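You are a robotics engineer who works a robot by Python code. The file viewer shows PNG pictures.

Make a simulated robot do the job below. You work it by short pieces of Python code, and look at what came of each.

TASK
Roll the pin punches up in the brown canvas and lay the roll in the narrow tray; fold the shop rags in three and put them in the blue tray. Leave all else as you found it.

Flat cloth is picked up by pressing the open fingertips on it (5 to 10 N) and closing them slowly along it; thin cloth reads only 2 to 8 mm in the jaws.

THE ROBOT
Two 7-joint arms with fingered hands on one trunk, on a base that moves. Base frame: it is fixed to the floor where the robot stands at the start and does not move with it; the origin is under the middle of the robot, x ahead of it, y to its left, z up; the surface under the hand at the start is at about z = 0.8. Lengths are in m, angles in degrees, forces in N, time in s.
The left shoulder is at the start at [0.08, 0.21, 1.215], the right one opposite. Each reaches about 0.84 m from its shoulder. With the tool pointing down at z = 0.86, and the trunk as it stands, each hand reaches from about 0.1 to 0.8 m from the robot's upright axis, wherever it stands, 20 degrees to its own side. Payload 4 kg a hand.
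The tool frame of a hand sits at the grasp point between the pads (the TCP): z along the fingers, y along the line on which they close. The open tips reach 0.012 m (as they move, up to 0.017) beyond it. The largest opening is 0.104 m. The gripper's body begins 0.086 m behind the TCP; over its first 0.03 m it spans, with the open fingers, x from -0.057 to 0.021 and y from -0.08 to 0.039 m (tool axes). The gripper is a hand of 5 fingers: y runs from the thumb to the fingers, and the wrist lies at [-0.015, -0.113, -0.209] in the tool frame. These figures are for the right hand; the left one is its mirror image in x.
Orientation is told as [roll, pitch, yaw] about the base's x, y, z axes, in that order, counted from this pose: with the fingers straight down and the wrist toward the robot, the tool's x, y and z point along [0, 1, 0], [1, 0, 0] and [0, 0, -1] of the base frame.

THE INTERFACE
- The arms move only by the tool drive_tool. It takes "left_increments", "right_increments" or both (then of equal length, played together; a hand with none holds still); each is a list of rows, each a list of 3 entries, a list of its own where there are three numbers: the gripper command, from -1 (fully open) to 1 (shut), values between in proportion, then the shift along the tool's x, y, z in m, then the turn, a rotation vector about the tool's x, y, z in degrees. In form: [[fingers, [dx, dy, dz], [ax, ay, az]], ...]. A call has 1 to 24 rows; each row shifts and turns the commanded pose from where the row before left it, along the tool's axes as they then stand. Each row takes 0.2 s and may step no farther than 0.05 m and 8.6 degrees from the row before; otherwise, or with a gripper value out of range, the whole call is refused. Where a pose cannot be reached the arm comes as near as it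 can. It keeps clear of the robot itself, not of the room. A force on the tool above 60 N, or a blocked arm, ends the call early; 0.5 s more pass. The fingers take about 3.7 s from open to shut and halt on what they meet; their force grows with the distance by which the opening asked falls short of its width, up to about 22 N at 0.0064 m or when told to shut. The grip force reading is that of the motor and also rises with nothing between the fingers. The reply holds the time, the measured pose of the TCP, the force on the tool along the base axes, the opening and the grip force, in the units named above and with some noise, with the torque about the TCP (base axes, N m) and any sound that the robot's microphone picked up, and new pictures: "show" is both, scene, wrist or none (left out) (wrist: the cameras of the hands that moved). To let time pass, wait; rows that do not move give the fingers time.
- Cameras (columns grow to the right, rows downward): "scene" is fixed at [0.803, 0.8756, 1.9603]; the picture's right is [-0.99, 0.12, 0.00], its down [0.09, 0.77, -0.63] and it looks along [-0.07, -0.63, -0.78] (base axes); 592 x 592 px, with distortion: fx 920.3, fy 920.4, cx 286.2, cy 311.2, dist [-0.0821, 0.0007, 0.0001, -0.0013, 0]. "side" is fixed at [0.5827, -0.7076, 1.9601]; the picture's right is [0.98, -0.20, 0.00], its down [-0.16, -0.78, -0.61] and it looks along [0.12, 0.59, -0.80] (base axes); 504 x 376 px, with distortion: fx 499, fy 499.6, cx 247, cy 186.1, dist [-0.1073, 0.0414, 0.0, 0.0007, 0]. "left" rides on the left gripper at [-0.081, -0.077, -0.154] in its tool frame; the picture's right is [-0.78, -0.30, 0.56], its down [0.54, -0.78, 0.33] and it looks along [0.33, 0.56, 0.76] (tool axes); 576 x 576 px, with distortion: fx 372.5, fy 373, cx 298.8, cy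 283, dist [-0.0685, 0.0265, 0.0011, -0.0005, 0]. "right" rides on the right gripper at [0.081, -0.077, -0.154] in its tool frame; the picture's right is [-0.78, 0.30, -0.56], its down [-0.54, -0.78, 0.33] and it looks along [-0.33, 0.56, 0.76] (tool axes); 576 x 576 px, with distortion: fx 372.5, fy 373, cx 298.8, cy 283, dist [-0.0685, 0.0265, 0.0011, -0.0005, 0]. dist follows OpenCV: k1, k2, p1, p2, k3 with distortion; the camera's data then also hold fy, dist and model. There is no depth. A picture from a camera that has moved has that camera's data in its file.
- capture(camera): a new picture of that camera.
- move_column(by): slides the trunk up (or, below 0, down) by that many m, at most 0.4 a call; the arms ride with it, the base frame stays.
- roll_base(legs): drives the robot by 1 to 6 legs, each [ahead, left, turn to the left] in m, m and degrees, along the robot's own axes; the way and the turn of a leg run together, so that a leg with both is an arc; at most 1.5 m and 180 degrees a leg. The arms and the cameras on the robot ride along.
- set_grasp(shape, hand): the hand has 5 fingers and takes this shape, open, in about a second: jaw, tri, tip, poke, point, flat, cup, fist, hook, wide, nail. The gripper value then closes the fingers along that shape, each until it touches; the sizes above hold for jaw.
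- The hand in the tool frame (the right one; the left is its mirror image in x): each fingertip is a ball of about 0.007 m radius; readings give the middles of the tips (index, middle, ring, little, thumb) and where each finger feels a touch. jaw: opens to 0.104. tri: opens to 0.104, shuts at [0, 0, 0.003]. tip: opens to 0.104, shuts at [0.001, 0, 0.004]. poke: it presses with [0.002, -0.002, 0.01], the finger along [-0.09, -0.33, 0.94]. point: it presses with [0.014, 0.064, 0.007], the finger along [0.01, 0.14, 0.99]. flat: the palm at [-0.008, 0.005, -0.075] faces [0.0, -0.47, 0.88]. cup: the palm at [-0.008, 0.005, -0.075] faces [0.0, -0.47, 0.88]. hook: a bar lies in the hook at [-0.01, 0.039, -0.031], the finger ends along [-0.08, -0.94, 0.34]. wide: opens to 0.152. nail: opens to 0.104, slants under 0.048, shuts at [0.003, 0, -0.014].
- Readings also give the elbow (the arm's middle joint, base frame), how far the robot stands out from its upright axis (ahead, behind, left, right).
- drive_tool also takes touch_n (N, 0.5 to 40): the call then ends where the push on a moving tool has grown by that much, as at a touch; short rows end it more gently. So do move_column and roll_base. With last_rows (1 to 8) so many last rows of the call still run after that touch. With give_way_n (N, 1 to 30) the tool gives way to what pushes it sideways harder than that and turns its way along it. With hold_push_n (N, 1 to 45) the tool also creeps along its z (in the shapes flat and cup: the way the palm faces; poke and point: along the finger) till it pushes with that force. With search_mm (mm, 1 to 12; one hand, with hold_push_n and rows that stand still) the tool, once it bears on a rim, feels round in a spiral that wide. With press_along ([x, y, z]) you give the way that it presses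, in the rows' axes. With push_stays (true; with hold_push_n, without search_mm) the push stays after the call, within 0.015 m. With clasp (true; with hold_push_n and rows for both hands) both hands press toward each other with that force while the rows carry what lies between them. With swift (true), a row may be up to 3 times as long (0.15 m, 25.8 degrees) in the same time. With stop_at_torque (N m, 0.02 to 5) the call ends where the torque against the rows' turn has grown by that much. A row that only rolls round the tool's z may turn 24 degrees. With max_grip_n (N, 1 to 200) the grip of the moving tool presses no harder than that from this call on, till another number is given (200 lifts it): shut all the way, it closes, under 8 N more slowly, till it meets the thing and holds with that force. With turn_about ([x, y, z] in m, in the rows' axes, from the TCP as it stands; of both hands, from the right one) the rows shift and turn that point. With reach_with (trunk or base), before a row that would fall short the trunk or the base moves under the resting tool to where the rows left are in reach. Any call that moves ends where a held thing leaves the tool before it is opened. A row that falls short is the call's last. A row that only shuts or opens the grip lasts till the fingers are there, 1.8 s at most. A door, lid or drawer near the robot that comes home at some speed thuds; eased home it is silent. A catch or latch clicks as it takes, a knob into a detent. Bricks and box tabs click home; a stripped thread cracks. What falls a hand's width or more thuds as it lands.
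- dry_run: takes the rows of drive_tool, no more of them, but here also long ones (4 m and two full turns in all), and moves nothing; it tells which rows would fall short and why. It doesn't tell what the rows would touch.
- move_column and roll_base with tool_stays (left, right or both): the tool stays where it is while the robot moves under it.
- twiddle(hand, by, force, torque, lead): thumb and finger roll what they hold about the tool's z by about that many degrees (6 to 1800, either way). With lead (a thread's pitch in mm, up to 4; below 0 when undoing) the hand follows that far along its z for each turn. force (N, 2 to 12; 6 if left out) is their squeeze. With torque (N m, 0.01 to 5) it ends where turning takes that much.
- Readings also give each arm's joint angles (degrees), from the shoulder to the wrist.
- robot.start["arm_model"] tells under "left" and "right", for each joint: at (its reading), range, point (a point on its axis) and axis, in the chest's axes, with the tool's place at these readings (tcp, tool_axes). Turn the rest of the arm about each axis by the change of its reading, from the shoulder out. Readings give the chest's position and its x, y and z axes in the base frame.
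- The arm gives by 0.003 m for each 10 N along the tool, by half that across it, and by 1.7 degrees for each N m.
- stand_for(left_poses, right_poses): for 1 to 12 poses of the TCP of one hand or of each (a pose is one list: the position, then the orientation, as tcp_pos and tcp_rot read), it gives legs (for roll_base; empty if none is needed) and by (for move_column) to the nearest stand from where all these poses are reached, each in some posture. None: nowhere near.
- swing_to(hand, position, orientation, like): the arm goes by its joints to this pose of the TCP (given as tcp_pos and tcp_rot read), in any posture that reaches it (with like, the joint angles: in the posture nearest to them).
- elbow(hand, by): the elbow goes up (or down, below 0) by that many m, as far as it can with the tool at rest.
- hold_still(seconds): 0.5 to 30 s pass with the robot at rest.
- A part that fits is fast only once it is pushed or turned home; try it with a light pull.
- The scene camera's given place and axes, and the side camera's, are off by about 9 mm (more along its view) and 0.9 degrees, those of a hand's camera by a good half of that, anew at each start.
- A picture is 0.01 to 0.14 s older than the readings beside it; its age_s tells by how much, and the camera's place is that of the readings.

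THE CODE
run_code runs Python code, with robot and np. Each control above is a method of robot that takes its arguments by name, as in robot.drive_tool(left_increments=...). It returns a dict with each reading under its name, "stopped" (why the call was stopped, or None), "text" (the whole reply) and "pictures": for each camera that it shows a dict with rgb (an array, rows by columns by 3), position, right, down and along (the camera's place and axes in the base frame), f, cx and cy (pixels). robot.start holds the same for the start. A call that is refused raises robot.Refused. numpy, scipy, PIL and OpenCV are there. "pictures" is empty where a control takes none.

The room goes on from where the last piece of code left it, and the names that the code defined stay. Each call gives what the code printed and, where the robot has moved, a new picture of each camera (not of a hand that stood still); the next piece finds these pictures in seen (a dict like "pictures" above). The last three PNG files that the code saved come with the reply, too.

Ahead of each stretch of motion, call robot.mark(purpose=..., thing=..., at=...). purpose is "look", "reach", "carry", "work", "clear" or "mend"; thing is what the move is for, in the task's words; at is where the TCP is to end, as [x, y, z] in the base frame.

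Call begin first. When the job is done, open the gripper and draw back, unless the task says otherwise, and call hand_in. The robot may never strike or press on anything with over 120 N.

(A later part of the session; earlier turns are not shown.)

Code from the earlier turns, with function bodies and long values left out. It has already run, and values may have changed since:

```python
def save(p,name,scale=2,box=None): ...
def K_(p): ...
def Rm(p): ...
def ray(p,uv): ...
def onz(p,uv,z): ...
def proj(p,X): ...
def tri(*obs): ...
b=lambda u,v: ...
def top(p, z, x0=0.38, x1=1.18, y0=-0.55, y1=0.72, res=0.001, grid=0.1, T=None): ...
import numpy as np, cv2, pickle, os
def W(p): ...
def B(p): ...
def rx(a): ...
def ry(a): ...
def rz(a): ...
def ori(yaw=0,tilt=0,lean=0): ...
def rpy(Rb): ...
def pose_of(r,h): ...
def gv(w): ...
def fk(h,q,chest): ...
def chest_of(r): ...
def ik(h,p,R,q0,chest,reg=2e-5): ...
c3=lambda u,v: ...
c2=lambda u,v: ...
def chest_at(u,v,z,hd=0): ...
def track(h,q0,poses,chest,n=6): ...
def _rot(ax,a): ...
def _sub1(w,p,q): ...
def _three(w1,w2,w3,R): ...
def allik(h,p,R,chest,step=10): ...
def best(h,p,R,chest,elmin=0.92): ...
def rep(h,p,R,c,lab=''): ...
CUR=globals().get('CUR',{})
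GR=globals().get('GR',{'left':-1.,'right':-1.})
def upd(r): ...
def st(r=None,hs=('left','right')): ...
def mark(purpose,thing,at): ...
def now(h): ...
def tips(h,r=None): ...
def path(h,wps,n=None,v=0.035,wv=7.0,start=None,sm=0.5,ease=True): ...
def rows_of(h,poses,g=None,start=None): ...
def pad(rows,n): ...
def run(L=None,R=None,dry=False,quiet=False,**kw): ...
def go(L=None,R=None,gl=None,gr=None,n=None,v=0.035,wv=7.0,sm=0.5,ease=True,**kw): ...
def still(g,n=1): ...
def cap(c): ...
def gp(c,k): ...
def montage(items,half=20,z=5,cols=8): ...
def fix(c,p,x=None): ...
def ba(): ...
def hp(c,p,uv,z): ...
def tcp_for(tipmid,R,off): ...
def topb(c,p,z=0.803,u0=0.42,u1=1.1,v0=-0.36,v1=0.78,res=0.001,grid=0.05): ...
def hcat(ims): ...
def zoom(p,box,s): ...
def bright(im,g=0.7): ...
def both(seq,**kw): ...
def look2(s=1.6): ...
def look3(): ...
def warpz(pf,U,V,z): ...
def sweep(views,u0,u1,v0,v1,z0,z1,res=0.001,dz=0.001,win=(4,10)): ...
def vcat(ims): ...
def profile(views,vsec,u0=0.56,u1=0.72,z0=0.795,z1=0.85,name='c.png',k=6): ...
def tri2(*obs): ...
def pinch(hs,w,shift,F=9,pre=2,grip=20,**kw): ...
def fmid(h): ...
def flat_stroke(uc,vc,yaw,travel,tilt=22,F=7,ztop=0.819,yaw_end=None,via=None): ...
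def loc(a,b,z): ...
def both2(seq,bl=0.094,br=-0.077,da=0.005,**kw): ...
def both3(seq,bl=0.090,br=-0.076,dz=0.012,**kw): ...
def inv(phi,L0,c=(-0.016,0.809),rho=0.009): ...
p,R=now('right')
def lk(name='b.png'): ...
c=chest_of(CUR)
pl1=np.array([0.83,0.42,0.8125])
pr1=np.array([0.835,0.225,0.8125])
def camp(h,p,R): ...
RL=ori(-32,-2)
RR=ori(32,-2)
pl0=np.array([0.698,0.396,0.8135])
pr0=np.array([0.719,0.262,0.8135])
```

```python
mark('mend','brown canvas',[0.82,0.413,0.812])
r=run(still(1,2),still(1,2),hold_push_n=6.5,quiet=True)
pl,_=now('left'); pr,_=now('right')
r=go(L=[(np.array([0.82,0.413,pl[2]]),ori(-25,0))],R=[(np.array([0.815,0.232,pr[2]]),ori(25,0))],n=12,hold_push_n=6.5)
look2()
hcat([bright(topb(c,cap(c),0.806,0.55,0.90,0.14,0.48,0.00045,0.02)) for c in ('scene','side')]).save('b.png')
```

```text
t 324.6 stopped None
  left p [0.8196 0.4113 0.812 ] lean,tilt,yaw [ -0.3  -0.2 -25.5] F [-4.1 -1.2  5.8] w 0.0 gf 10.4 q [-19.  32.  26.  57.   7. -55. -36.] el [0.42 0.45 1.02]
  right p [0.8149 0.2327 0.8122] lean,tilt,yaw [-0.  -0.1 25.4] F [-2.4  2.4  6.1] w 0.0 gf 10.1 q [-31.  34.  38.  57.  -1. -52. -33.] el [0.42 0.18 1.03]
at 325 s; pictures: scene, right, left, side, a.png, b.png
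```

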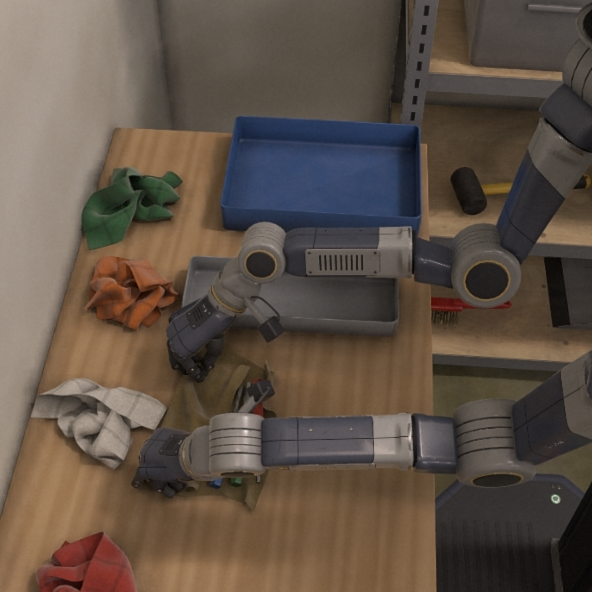

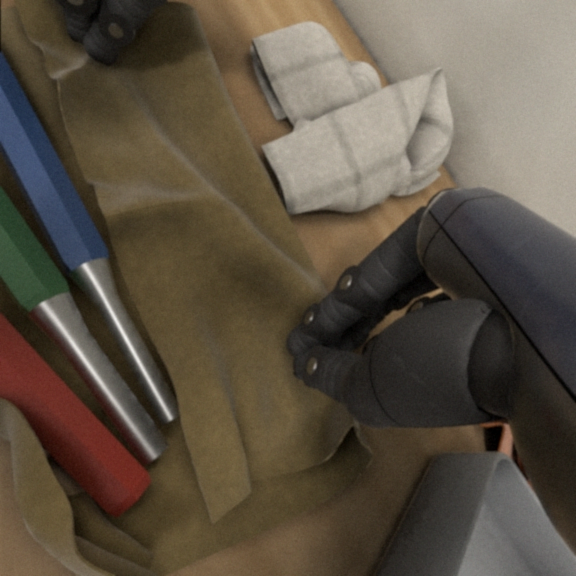

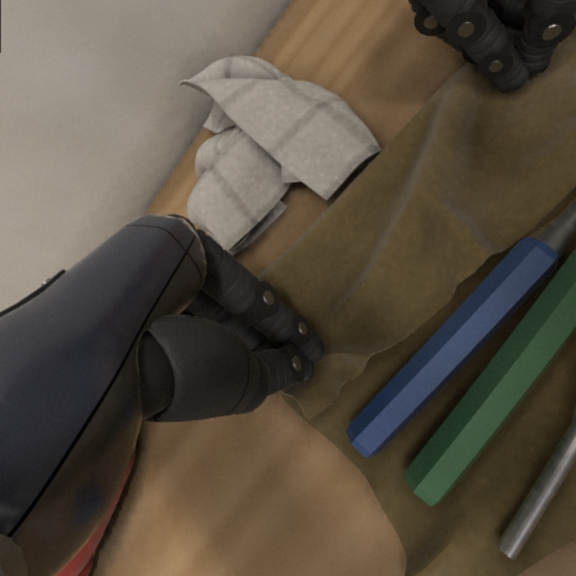

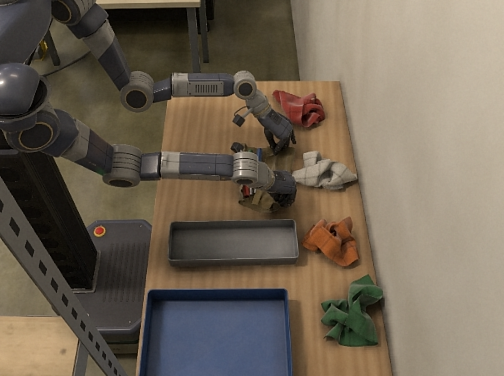

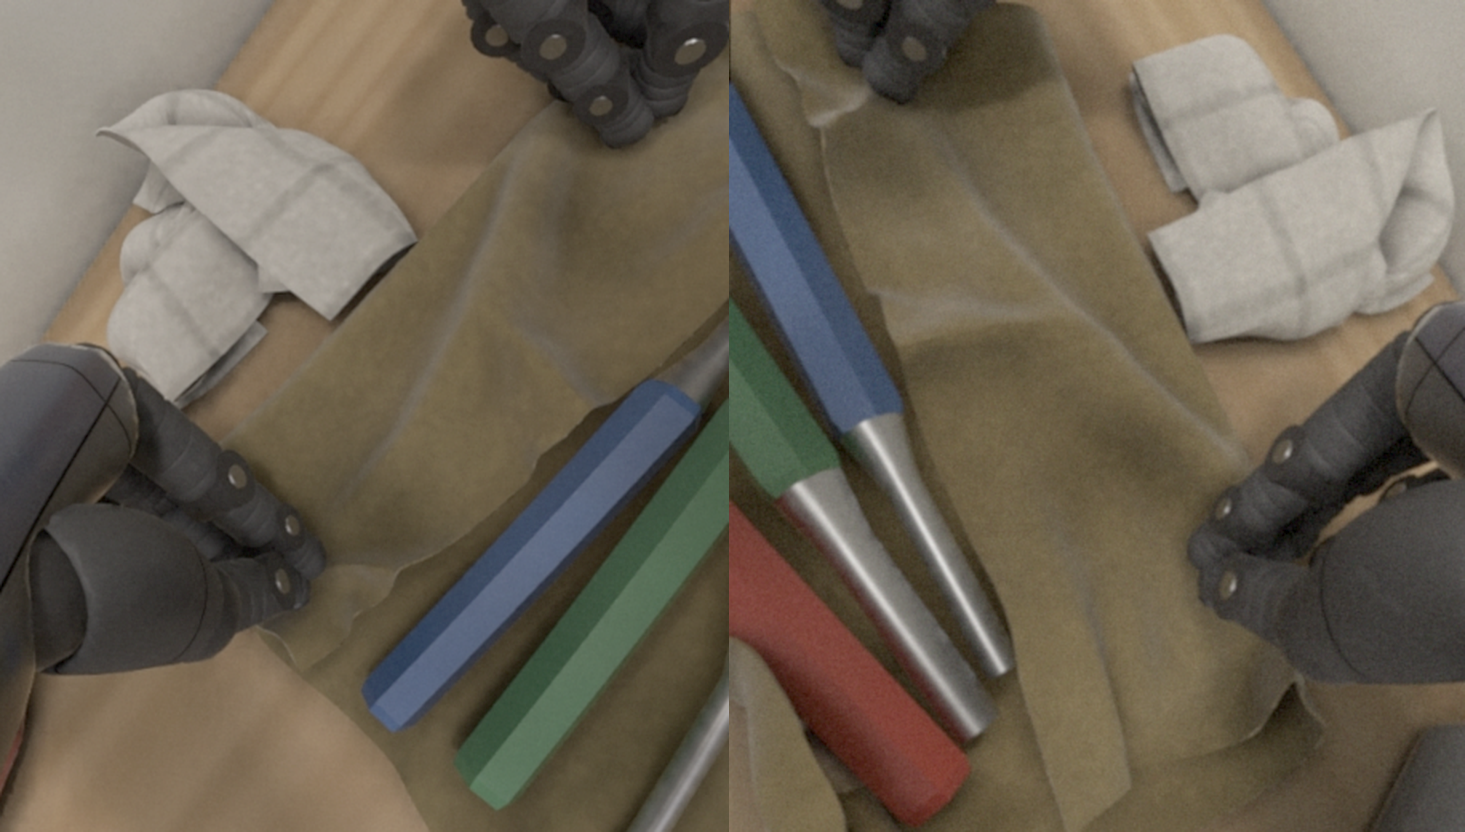

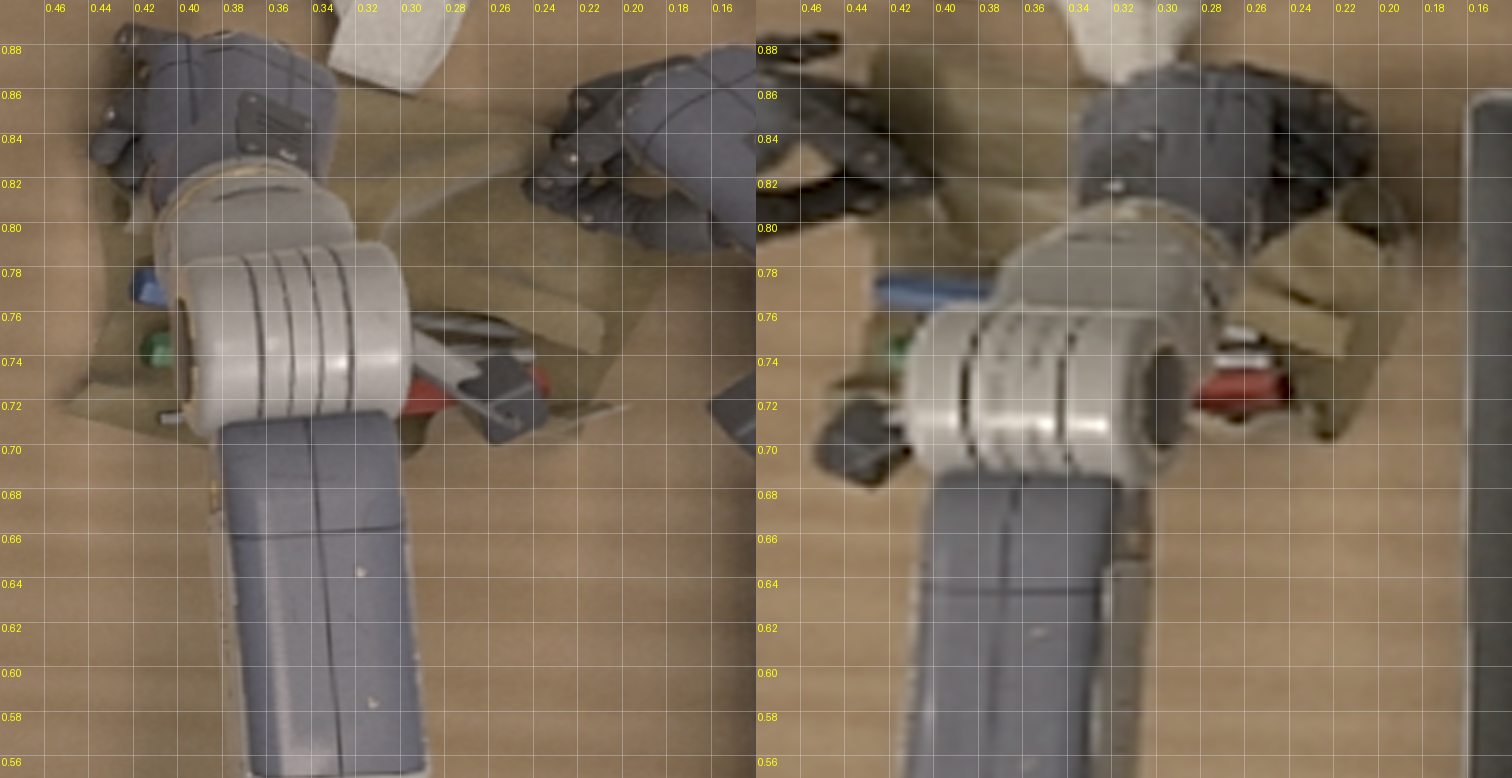

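```python
mark('mend','brown canvas',[0.70,0.47,0.90])
pl,Rl=now('left'); pr,Rr=now('right')
r=go(L=[(pl+[0,0,0.04],Rl),(np.array([0.74,0.49,0.90]),ori(-25,0)),(np.array([0.68,0.53,0.91]),ori(-25,0))],R=[(pr+[0,0,0.04],Rr),(np.array([0.74,0.18,0.90]),ori(20,0)),(np.array([0.68,0.14,0.92]),ori(15,0))],gl=gv(0.04),gr=gv(0.04),v=0.03)
def lk(u0=0.64,u1=0.92,v0=0.14,v1=0.50):
    look2()
    hcat([bright(topb(c,cap(c),0.806,u0,u1,v0,v1,0.00045,0.02)) for c in ('scene','side')]).save('b.png')
lk()
```

```text
t 327.0 stopped None
  left p [0.6803 0.5306 0.9069] lean,tilt,yaw [ -0.1  -0.1 -25. ] F [-3.8 -0.5  1.7] w 0.04 gf 0.0 q [-12.  12.  32. 102.  20. -85. -43.] el [0.33 0.49 0.99]
  right p [0.6802 0.1404 0.9182] lean,tilt,yaw [-0.2 -0.1 14.8] F [4.3 1.4 2.4] w 0.0389 gf 0.0 q [-39.   9.  41. 108.   5. -79. -18.] el [0.31 0.12 0.99]
at 327 s; pictures: scene, right, left, side, a.png, b.png
```

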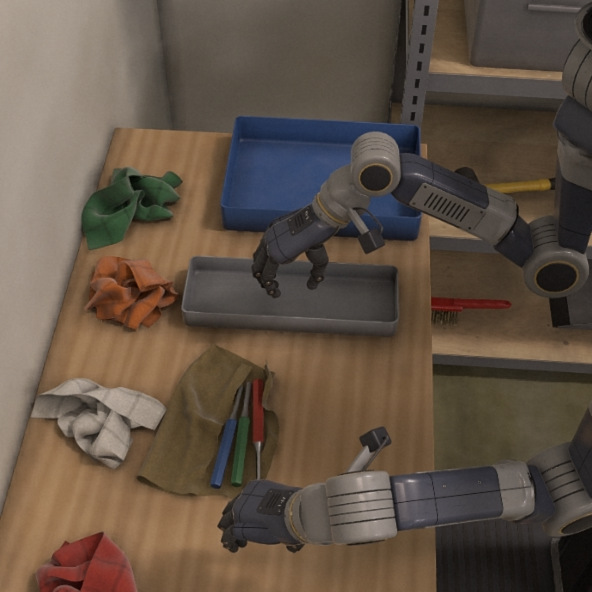

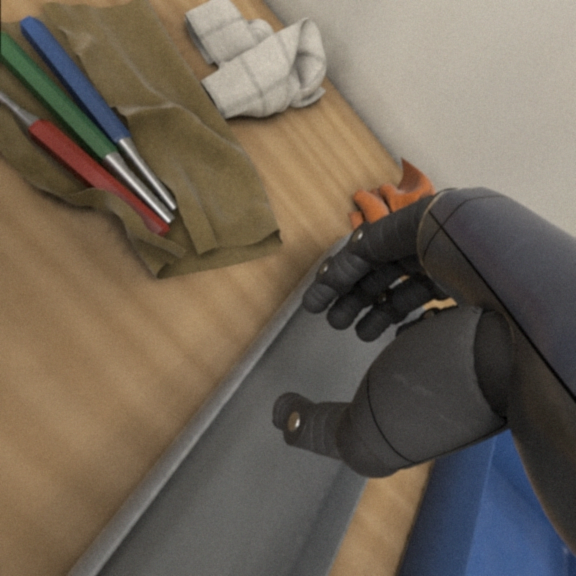

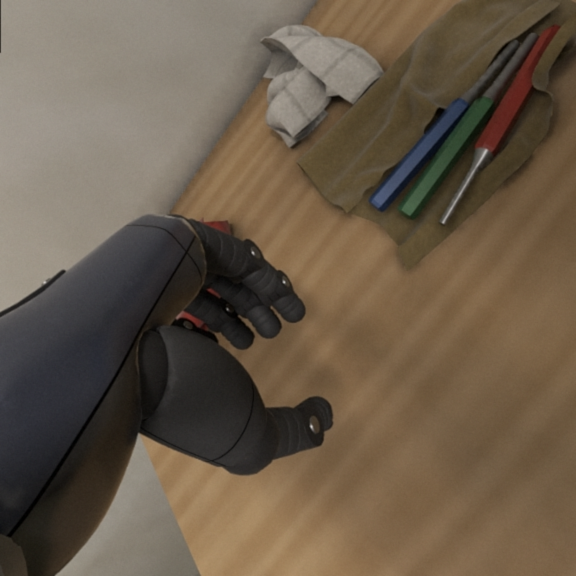

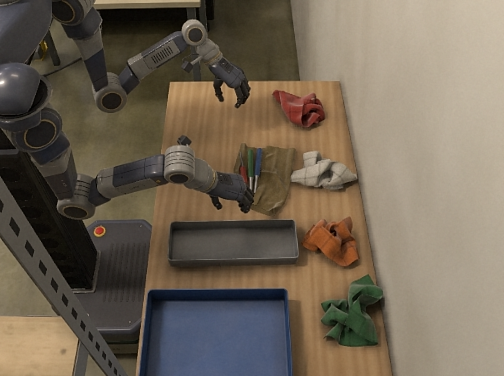

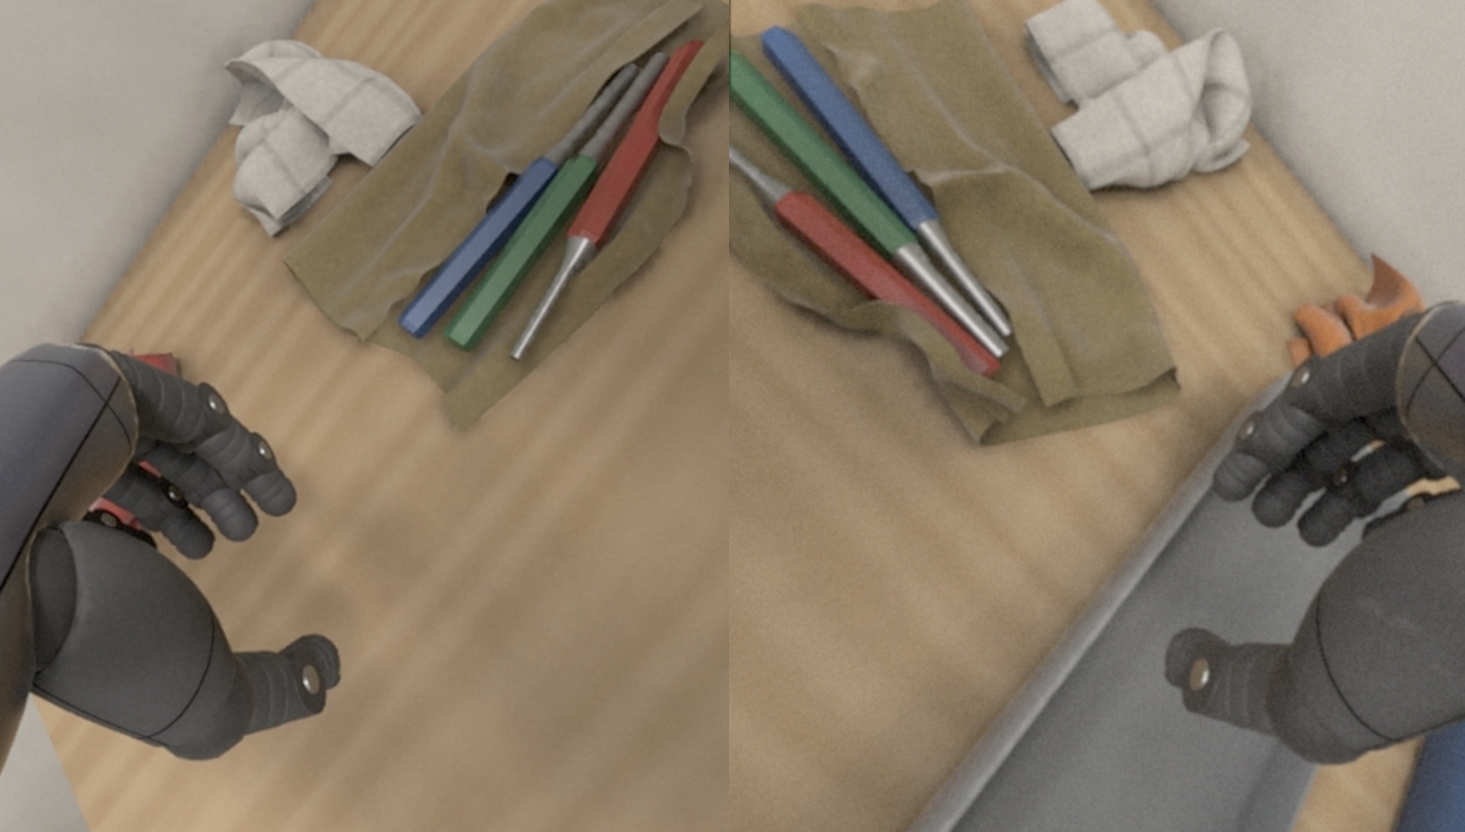

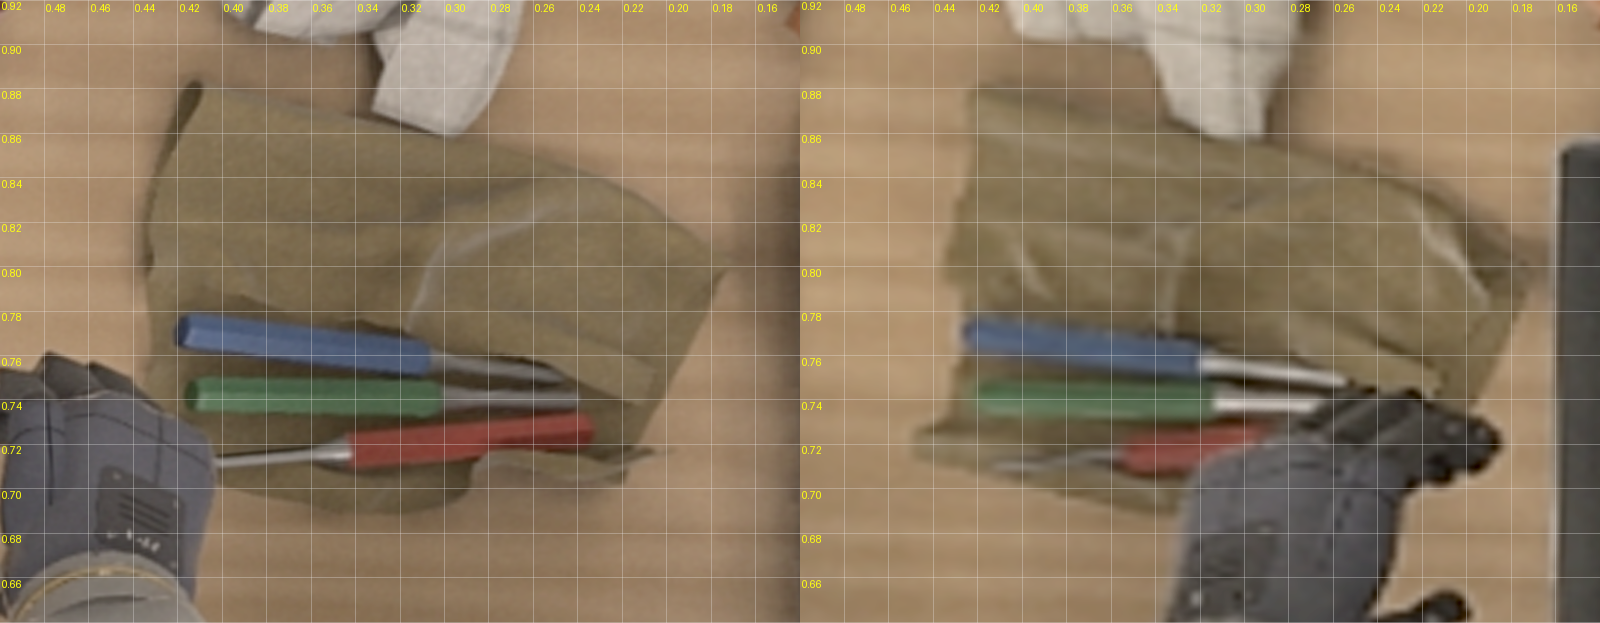

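```python
RL=ori(-12,-1); RR=ori(12,-1)
pl0=np.array([0.733,0.432,0.8135]); pr0=np.array([0.738,0.2145,0.8135])
mark('mend','brown canvas',pl0)
r=go(L=[(pl0+[0,0.003,0.035],RL),(pl0,RL)],R=[(pr0+[0,-0.003,0.04],RR),(pr0,RR)],gl=1,gr=1,n=11,max_grip_n=8)
print(tips('left'),tips('right'))
look2()
```

```text
t 329.8 stopped None
  left p [0.733  0.432  0.8131] lean,tilt,yaw [  0.   -1.  -11.6] F [-1.8 -0.7  0.2] w 0.0 gf 8.4 q [-26.  12.  23.  82.   1. -58. -10.] el [0.33 0.48 0.99]
  right p [0.7379 0.2144 0.8133] lean,tilt,yaw [ 0.  -1.1 12.1] F [-0.5  0.5  2.3] w 0.0 gf 8.4 q [-45.  17.  40.  79.  -6. -56.  -7.] el [0.33 0.15 1.  ]
[[0.7349 0.4254 0.8097]
 [0.7369 0.4438 0.809 ]
 [0.7388 0.4596 0.8124]
 [0.7439 0.4742 0.8246]
 [0.7296 0.4331 0.8103]] [[0.743  0.2217 0.8092]
 [0.7441 0.2042 0.8101]
 [0.7435 0.1879 0.8116]
 [0.749  0.1726 0.825 ]
 [0.7355 0.2134 0.811 ]]
at 331 s; pictures: scene, right, left, side, a.png
```

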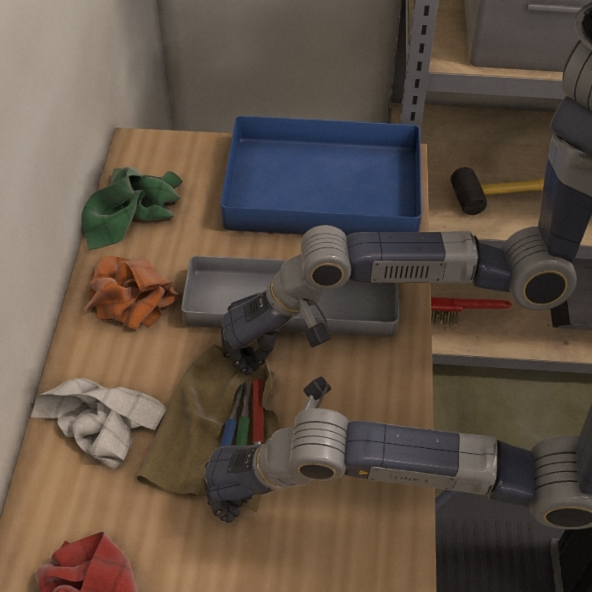

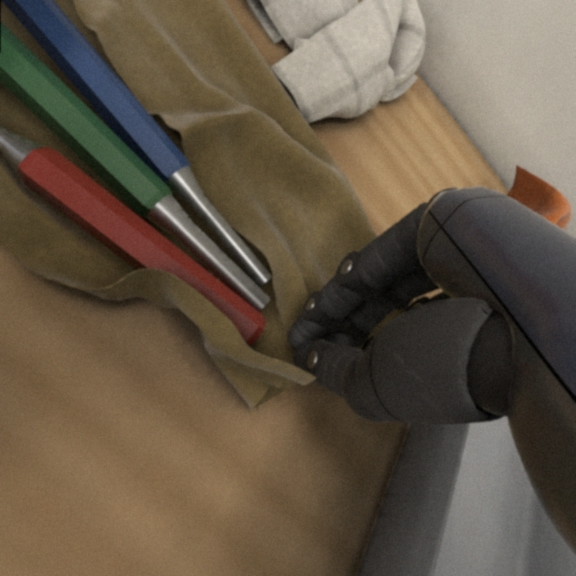

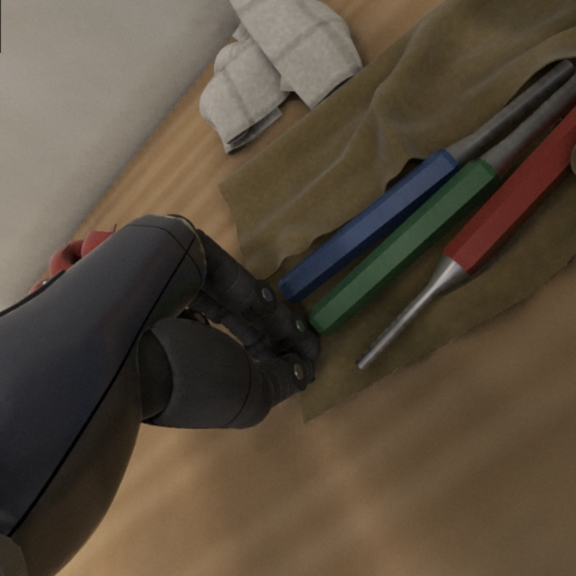

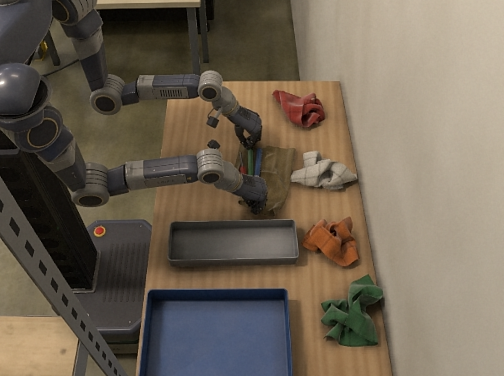

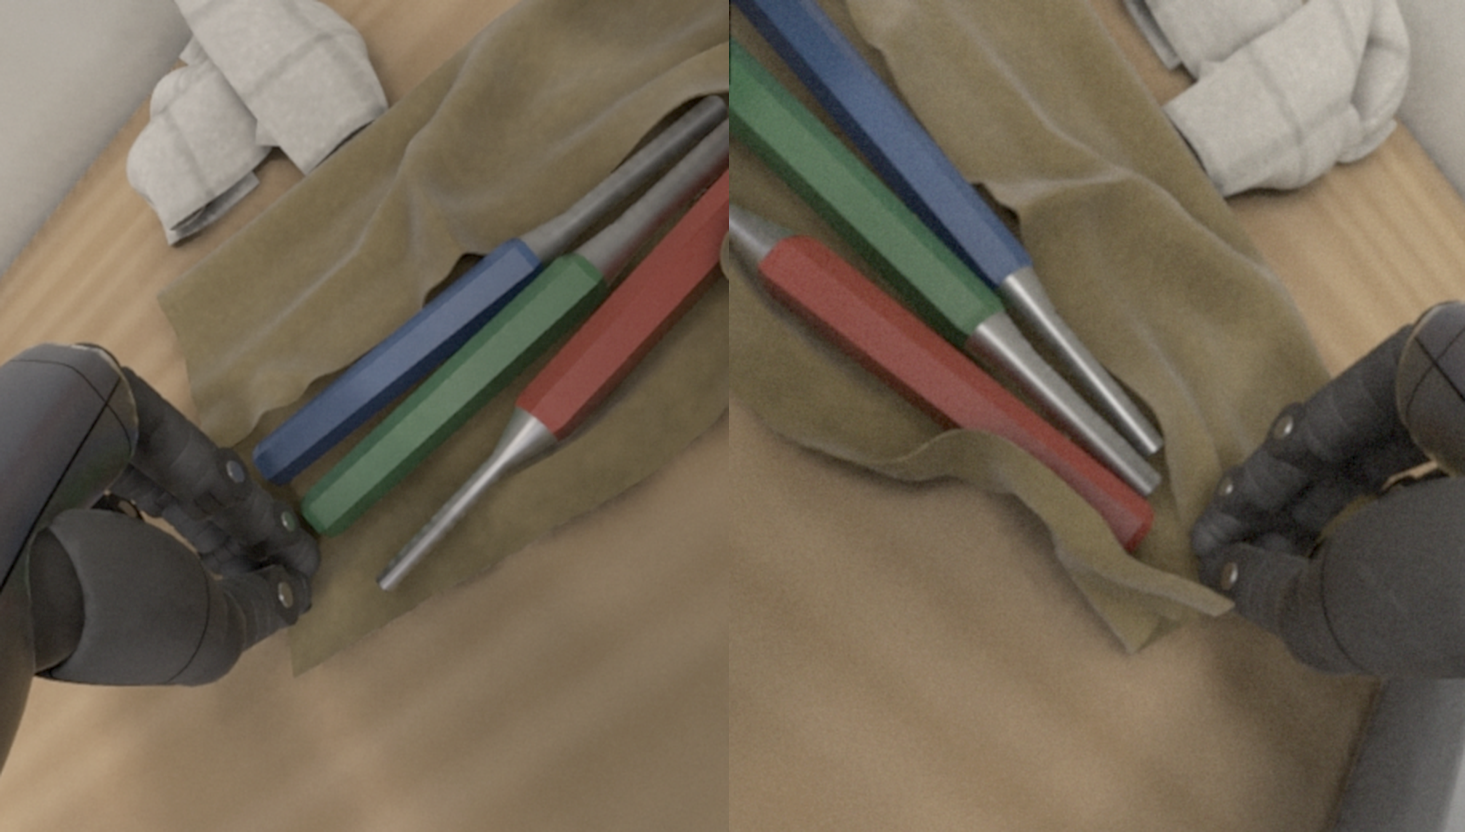

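```python
mark('mend','brown canvas',[0.562,0.455,0.812])
r=run(still(1,2),still(1,2),hold_push_n=8.5,quiet=True)
pl,_=now('left'); pr,_=now('right')
r=go(L=[(np.array([0.562,0.455,pl[2]]),ori(-6,-1))],R=[(np.array([0.603,0.239,pr[2]]),ori(19,-1))],n=14,hold_push_n=8.5)
lk(0.50,0.82,0.16,0.52)
```

```text
t 336.1 stopped None
  left p [0.5632 0.4549 0.8121] lean,tilt,yaw [-0.1 -0.6 -6.2] F [ 0.1 -1.7  8. ] w 0.0 gf 7.8 q [-29. -24.  12. 110.  -3. -51.  14.] el [0.17 0.57 1.02]
  right p [0.6041 0.2391 0.8127] lean,tilt,yaw [ 0.  -0.7 19. ] F [4.3 0.3 9. ] w 0.0 gf 7.9 q [-57. -10.  27. 101.  -4. -56.  14.] el [0.25 0.04 0.99]
at 336 s; pictures: scene, right, left, side, a.png, b.png
```

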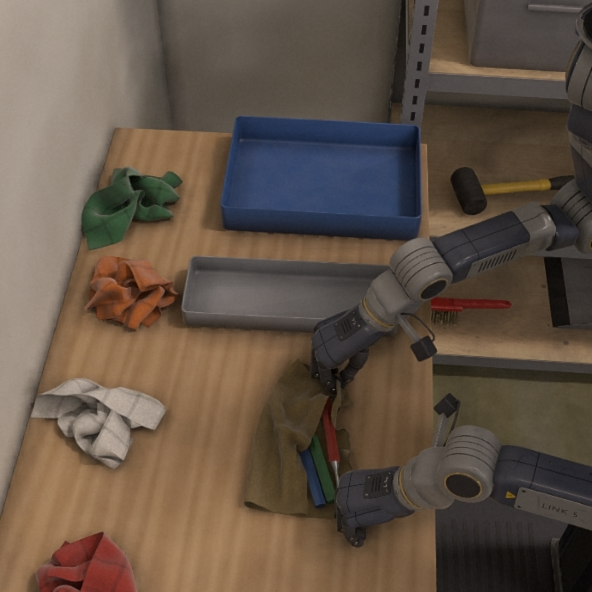

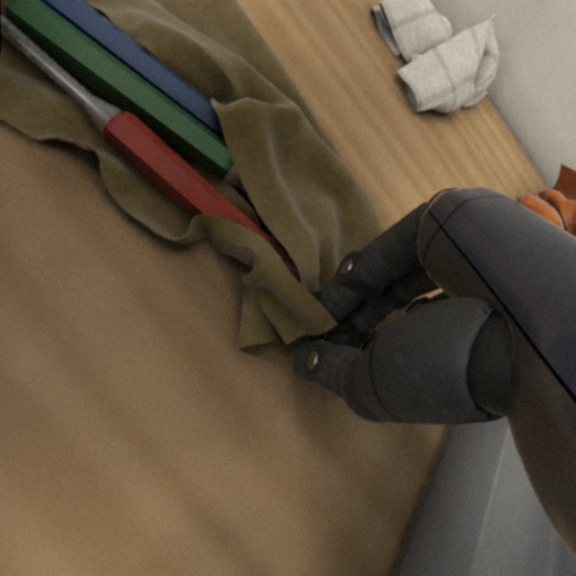

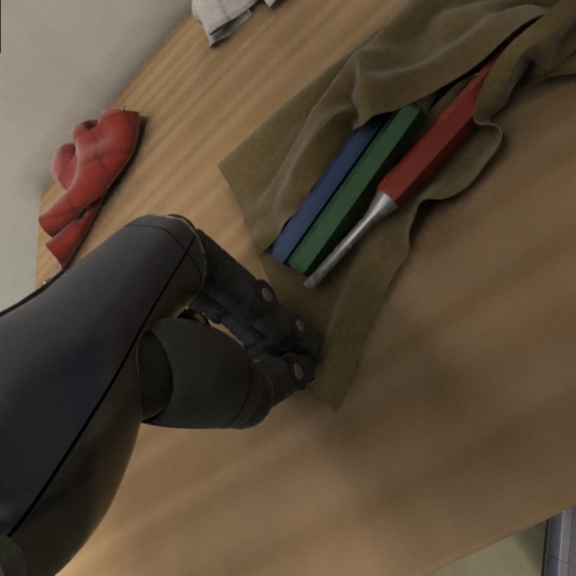

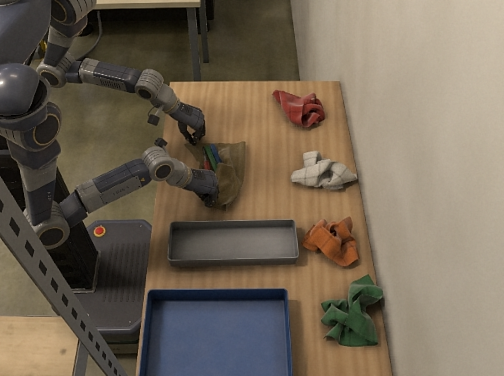

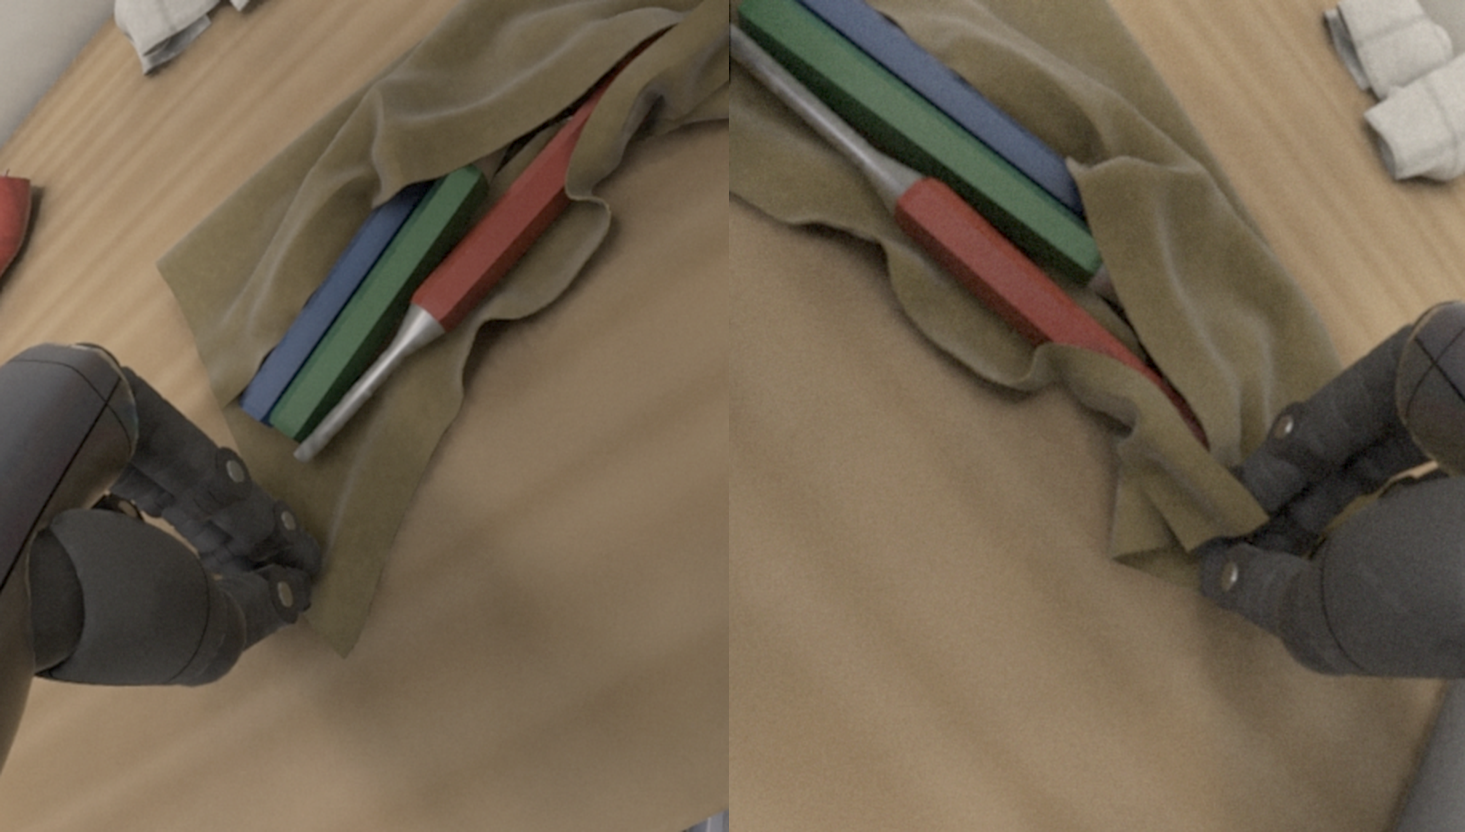

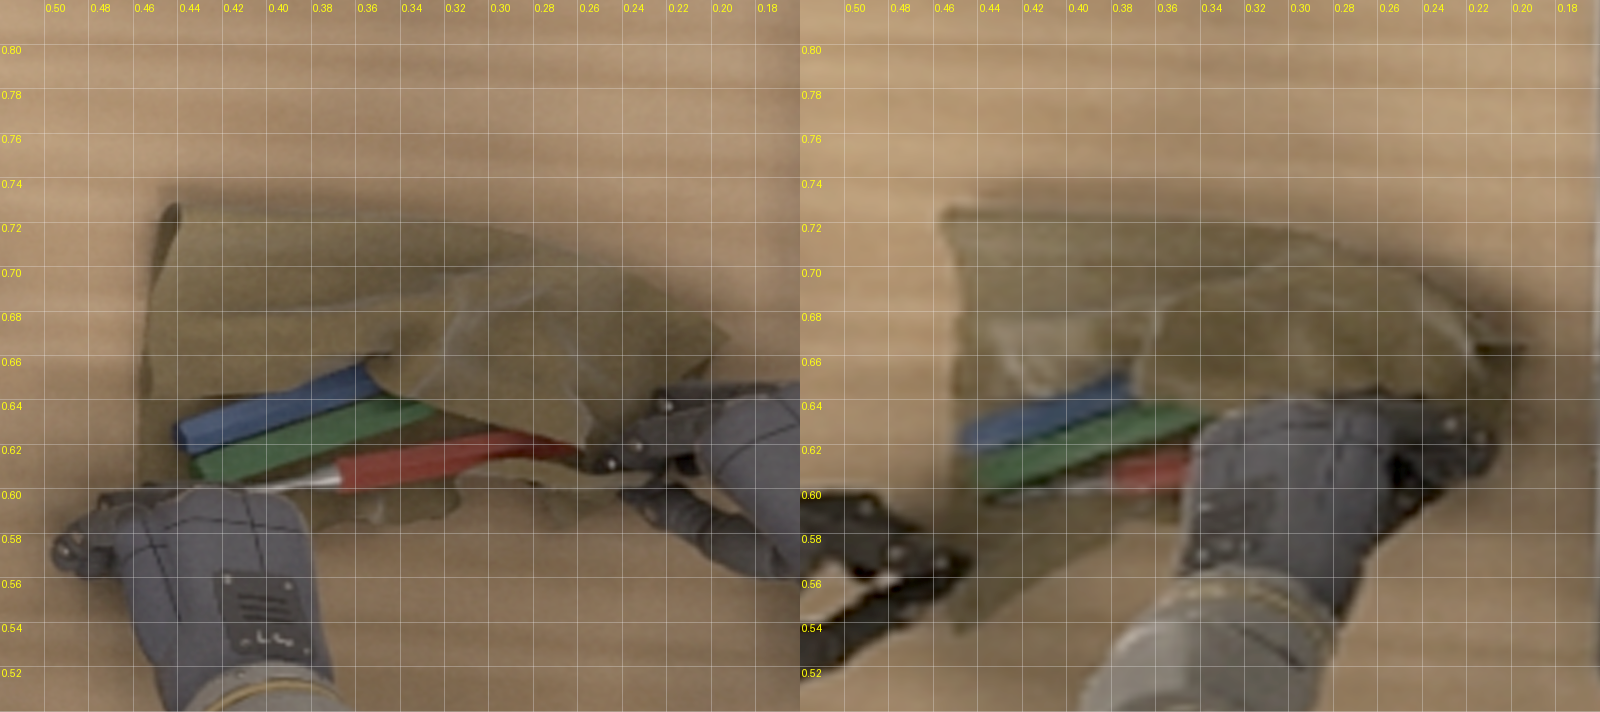

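```python
V0={c:cap(c) for c in ('right','left')}
pl,Rl=now('left'); pr,Rr=now('right')
mark('mend','brown canvas',[0.575,0.445,0.85])
r=go(L=[(pl+[0,0.002,0.02],Rl),(np.array([0.572,0.455,0.86]),ori(-25,0))],R=[(pr+[0.002,-0.008,0.02],Rr),(np.array([0.595,0.215,0.865]),ori(10,0))],gl=gv(0.04),gr=gv(0.04),n=8)
V1={c:cap(c) for c in ('right','left','scene','side')}
hcat([bright(zoom(V0['right'],(170,190,370,390),3.6)),bright(zoom(V1['right'],(130,230,330,430),3.6))]).save('a.png')
hcat([bright(zoom(V1['left'],(376,40,576,240),3.6)),bright(zoom(V1['scene'],(290,350,380,440),8))]).save('b.png')
hcat([bright(topb(c,V1[c],0.803,0.50,0.76,0.17,0.49,0.00045,0.02)) for c in ('right','left')]).save('c.png')
```

```text
t 338.2 stopped None
  left p [0.5702 0.4553 0.8566] lean,tilt,yaw [  0.2  -0.9 -24.8] F [-2.2 -1.7  0.9] w 0.0389 gf 0.2 q [-34. -20.  26. 116.  19. -62. -17.] el [0.18 0.57 1.01]
  right p [0.5936 0.2147 0.8608] lean,tilt,yaw [-0.  -0.8 10. ] F [1.6 0.3 0.6] w 0.0375 gf 0.0 q [-55. -12.  26. 112.  -8. -67.  23.] el [0.24 0.03 1.  ]
at 338 s; pictures: scene, right, left, side, a.png, b.png, c.png
```

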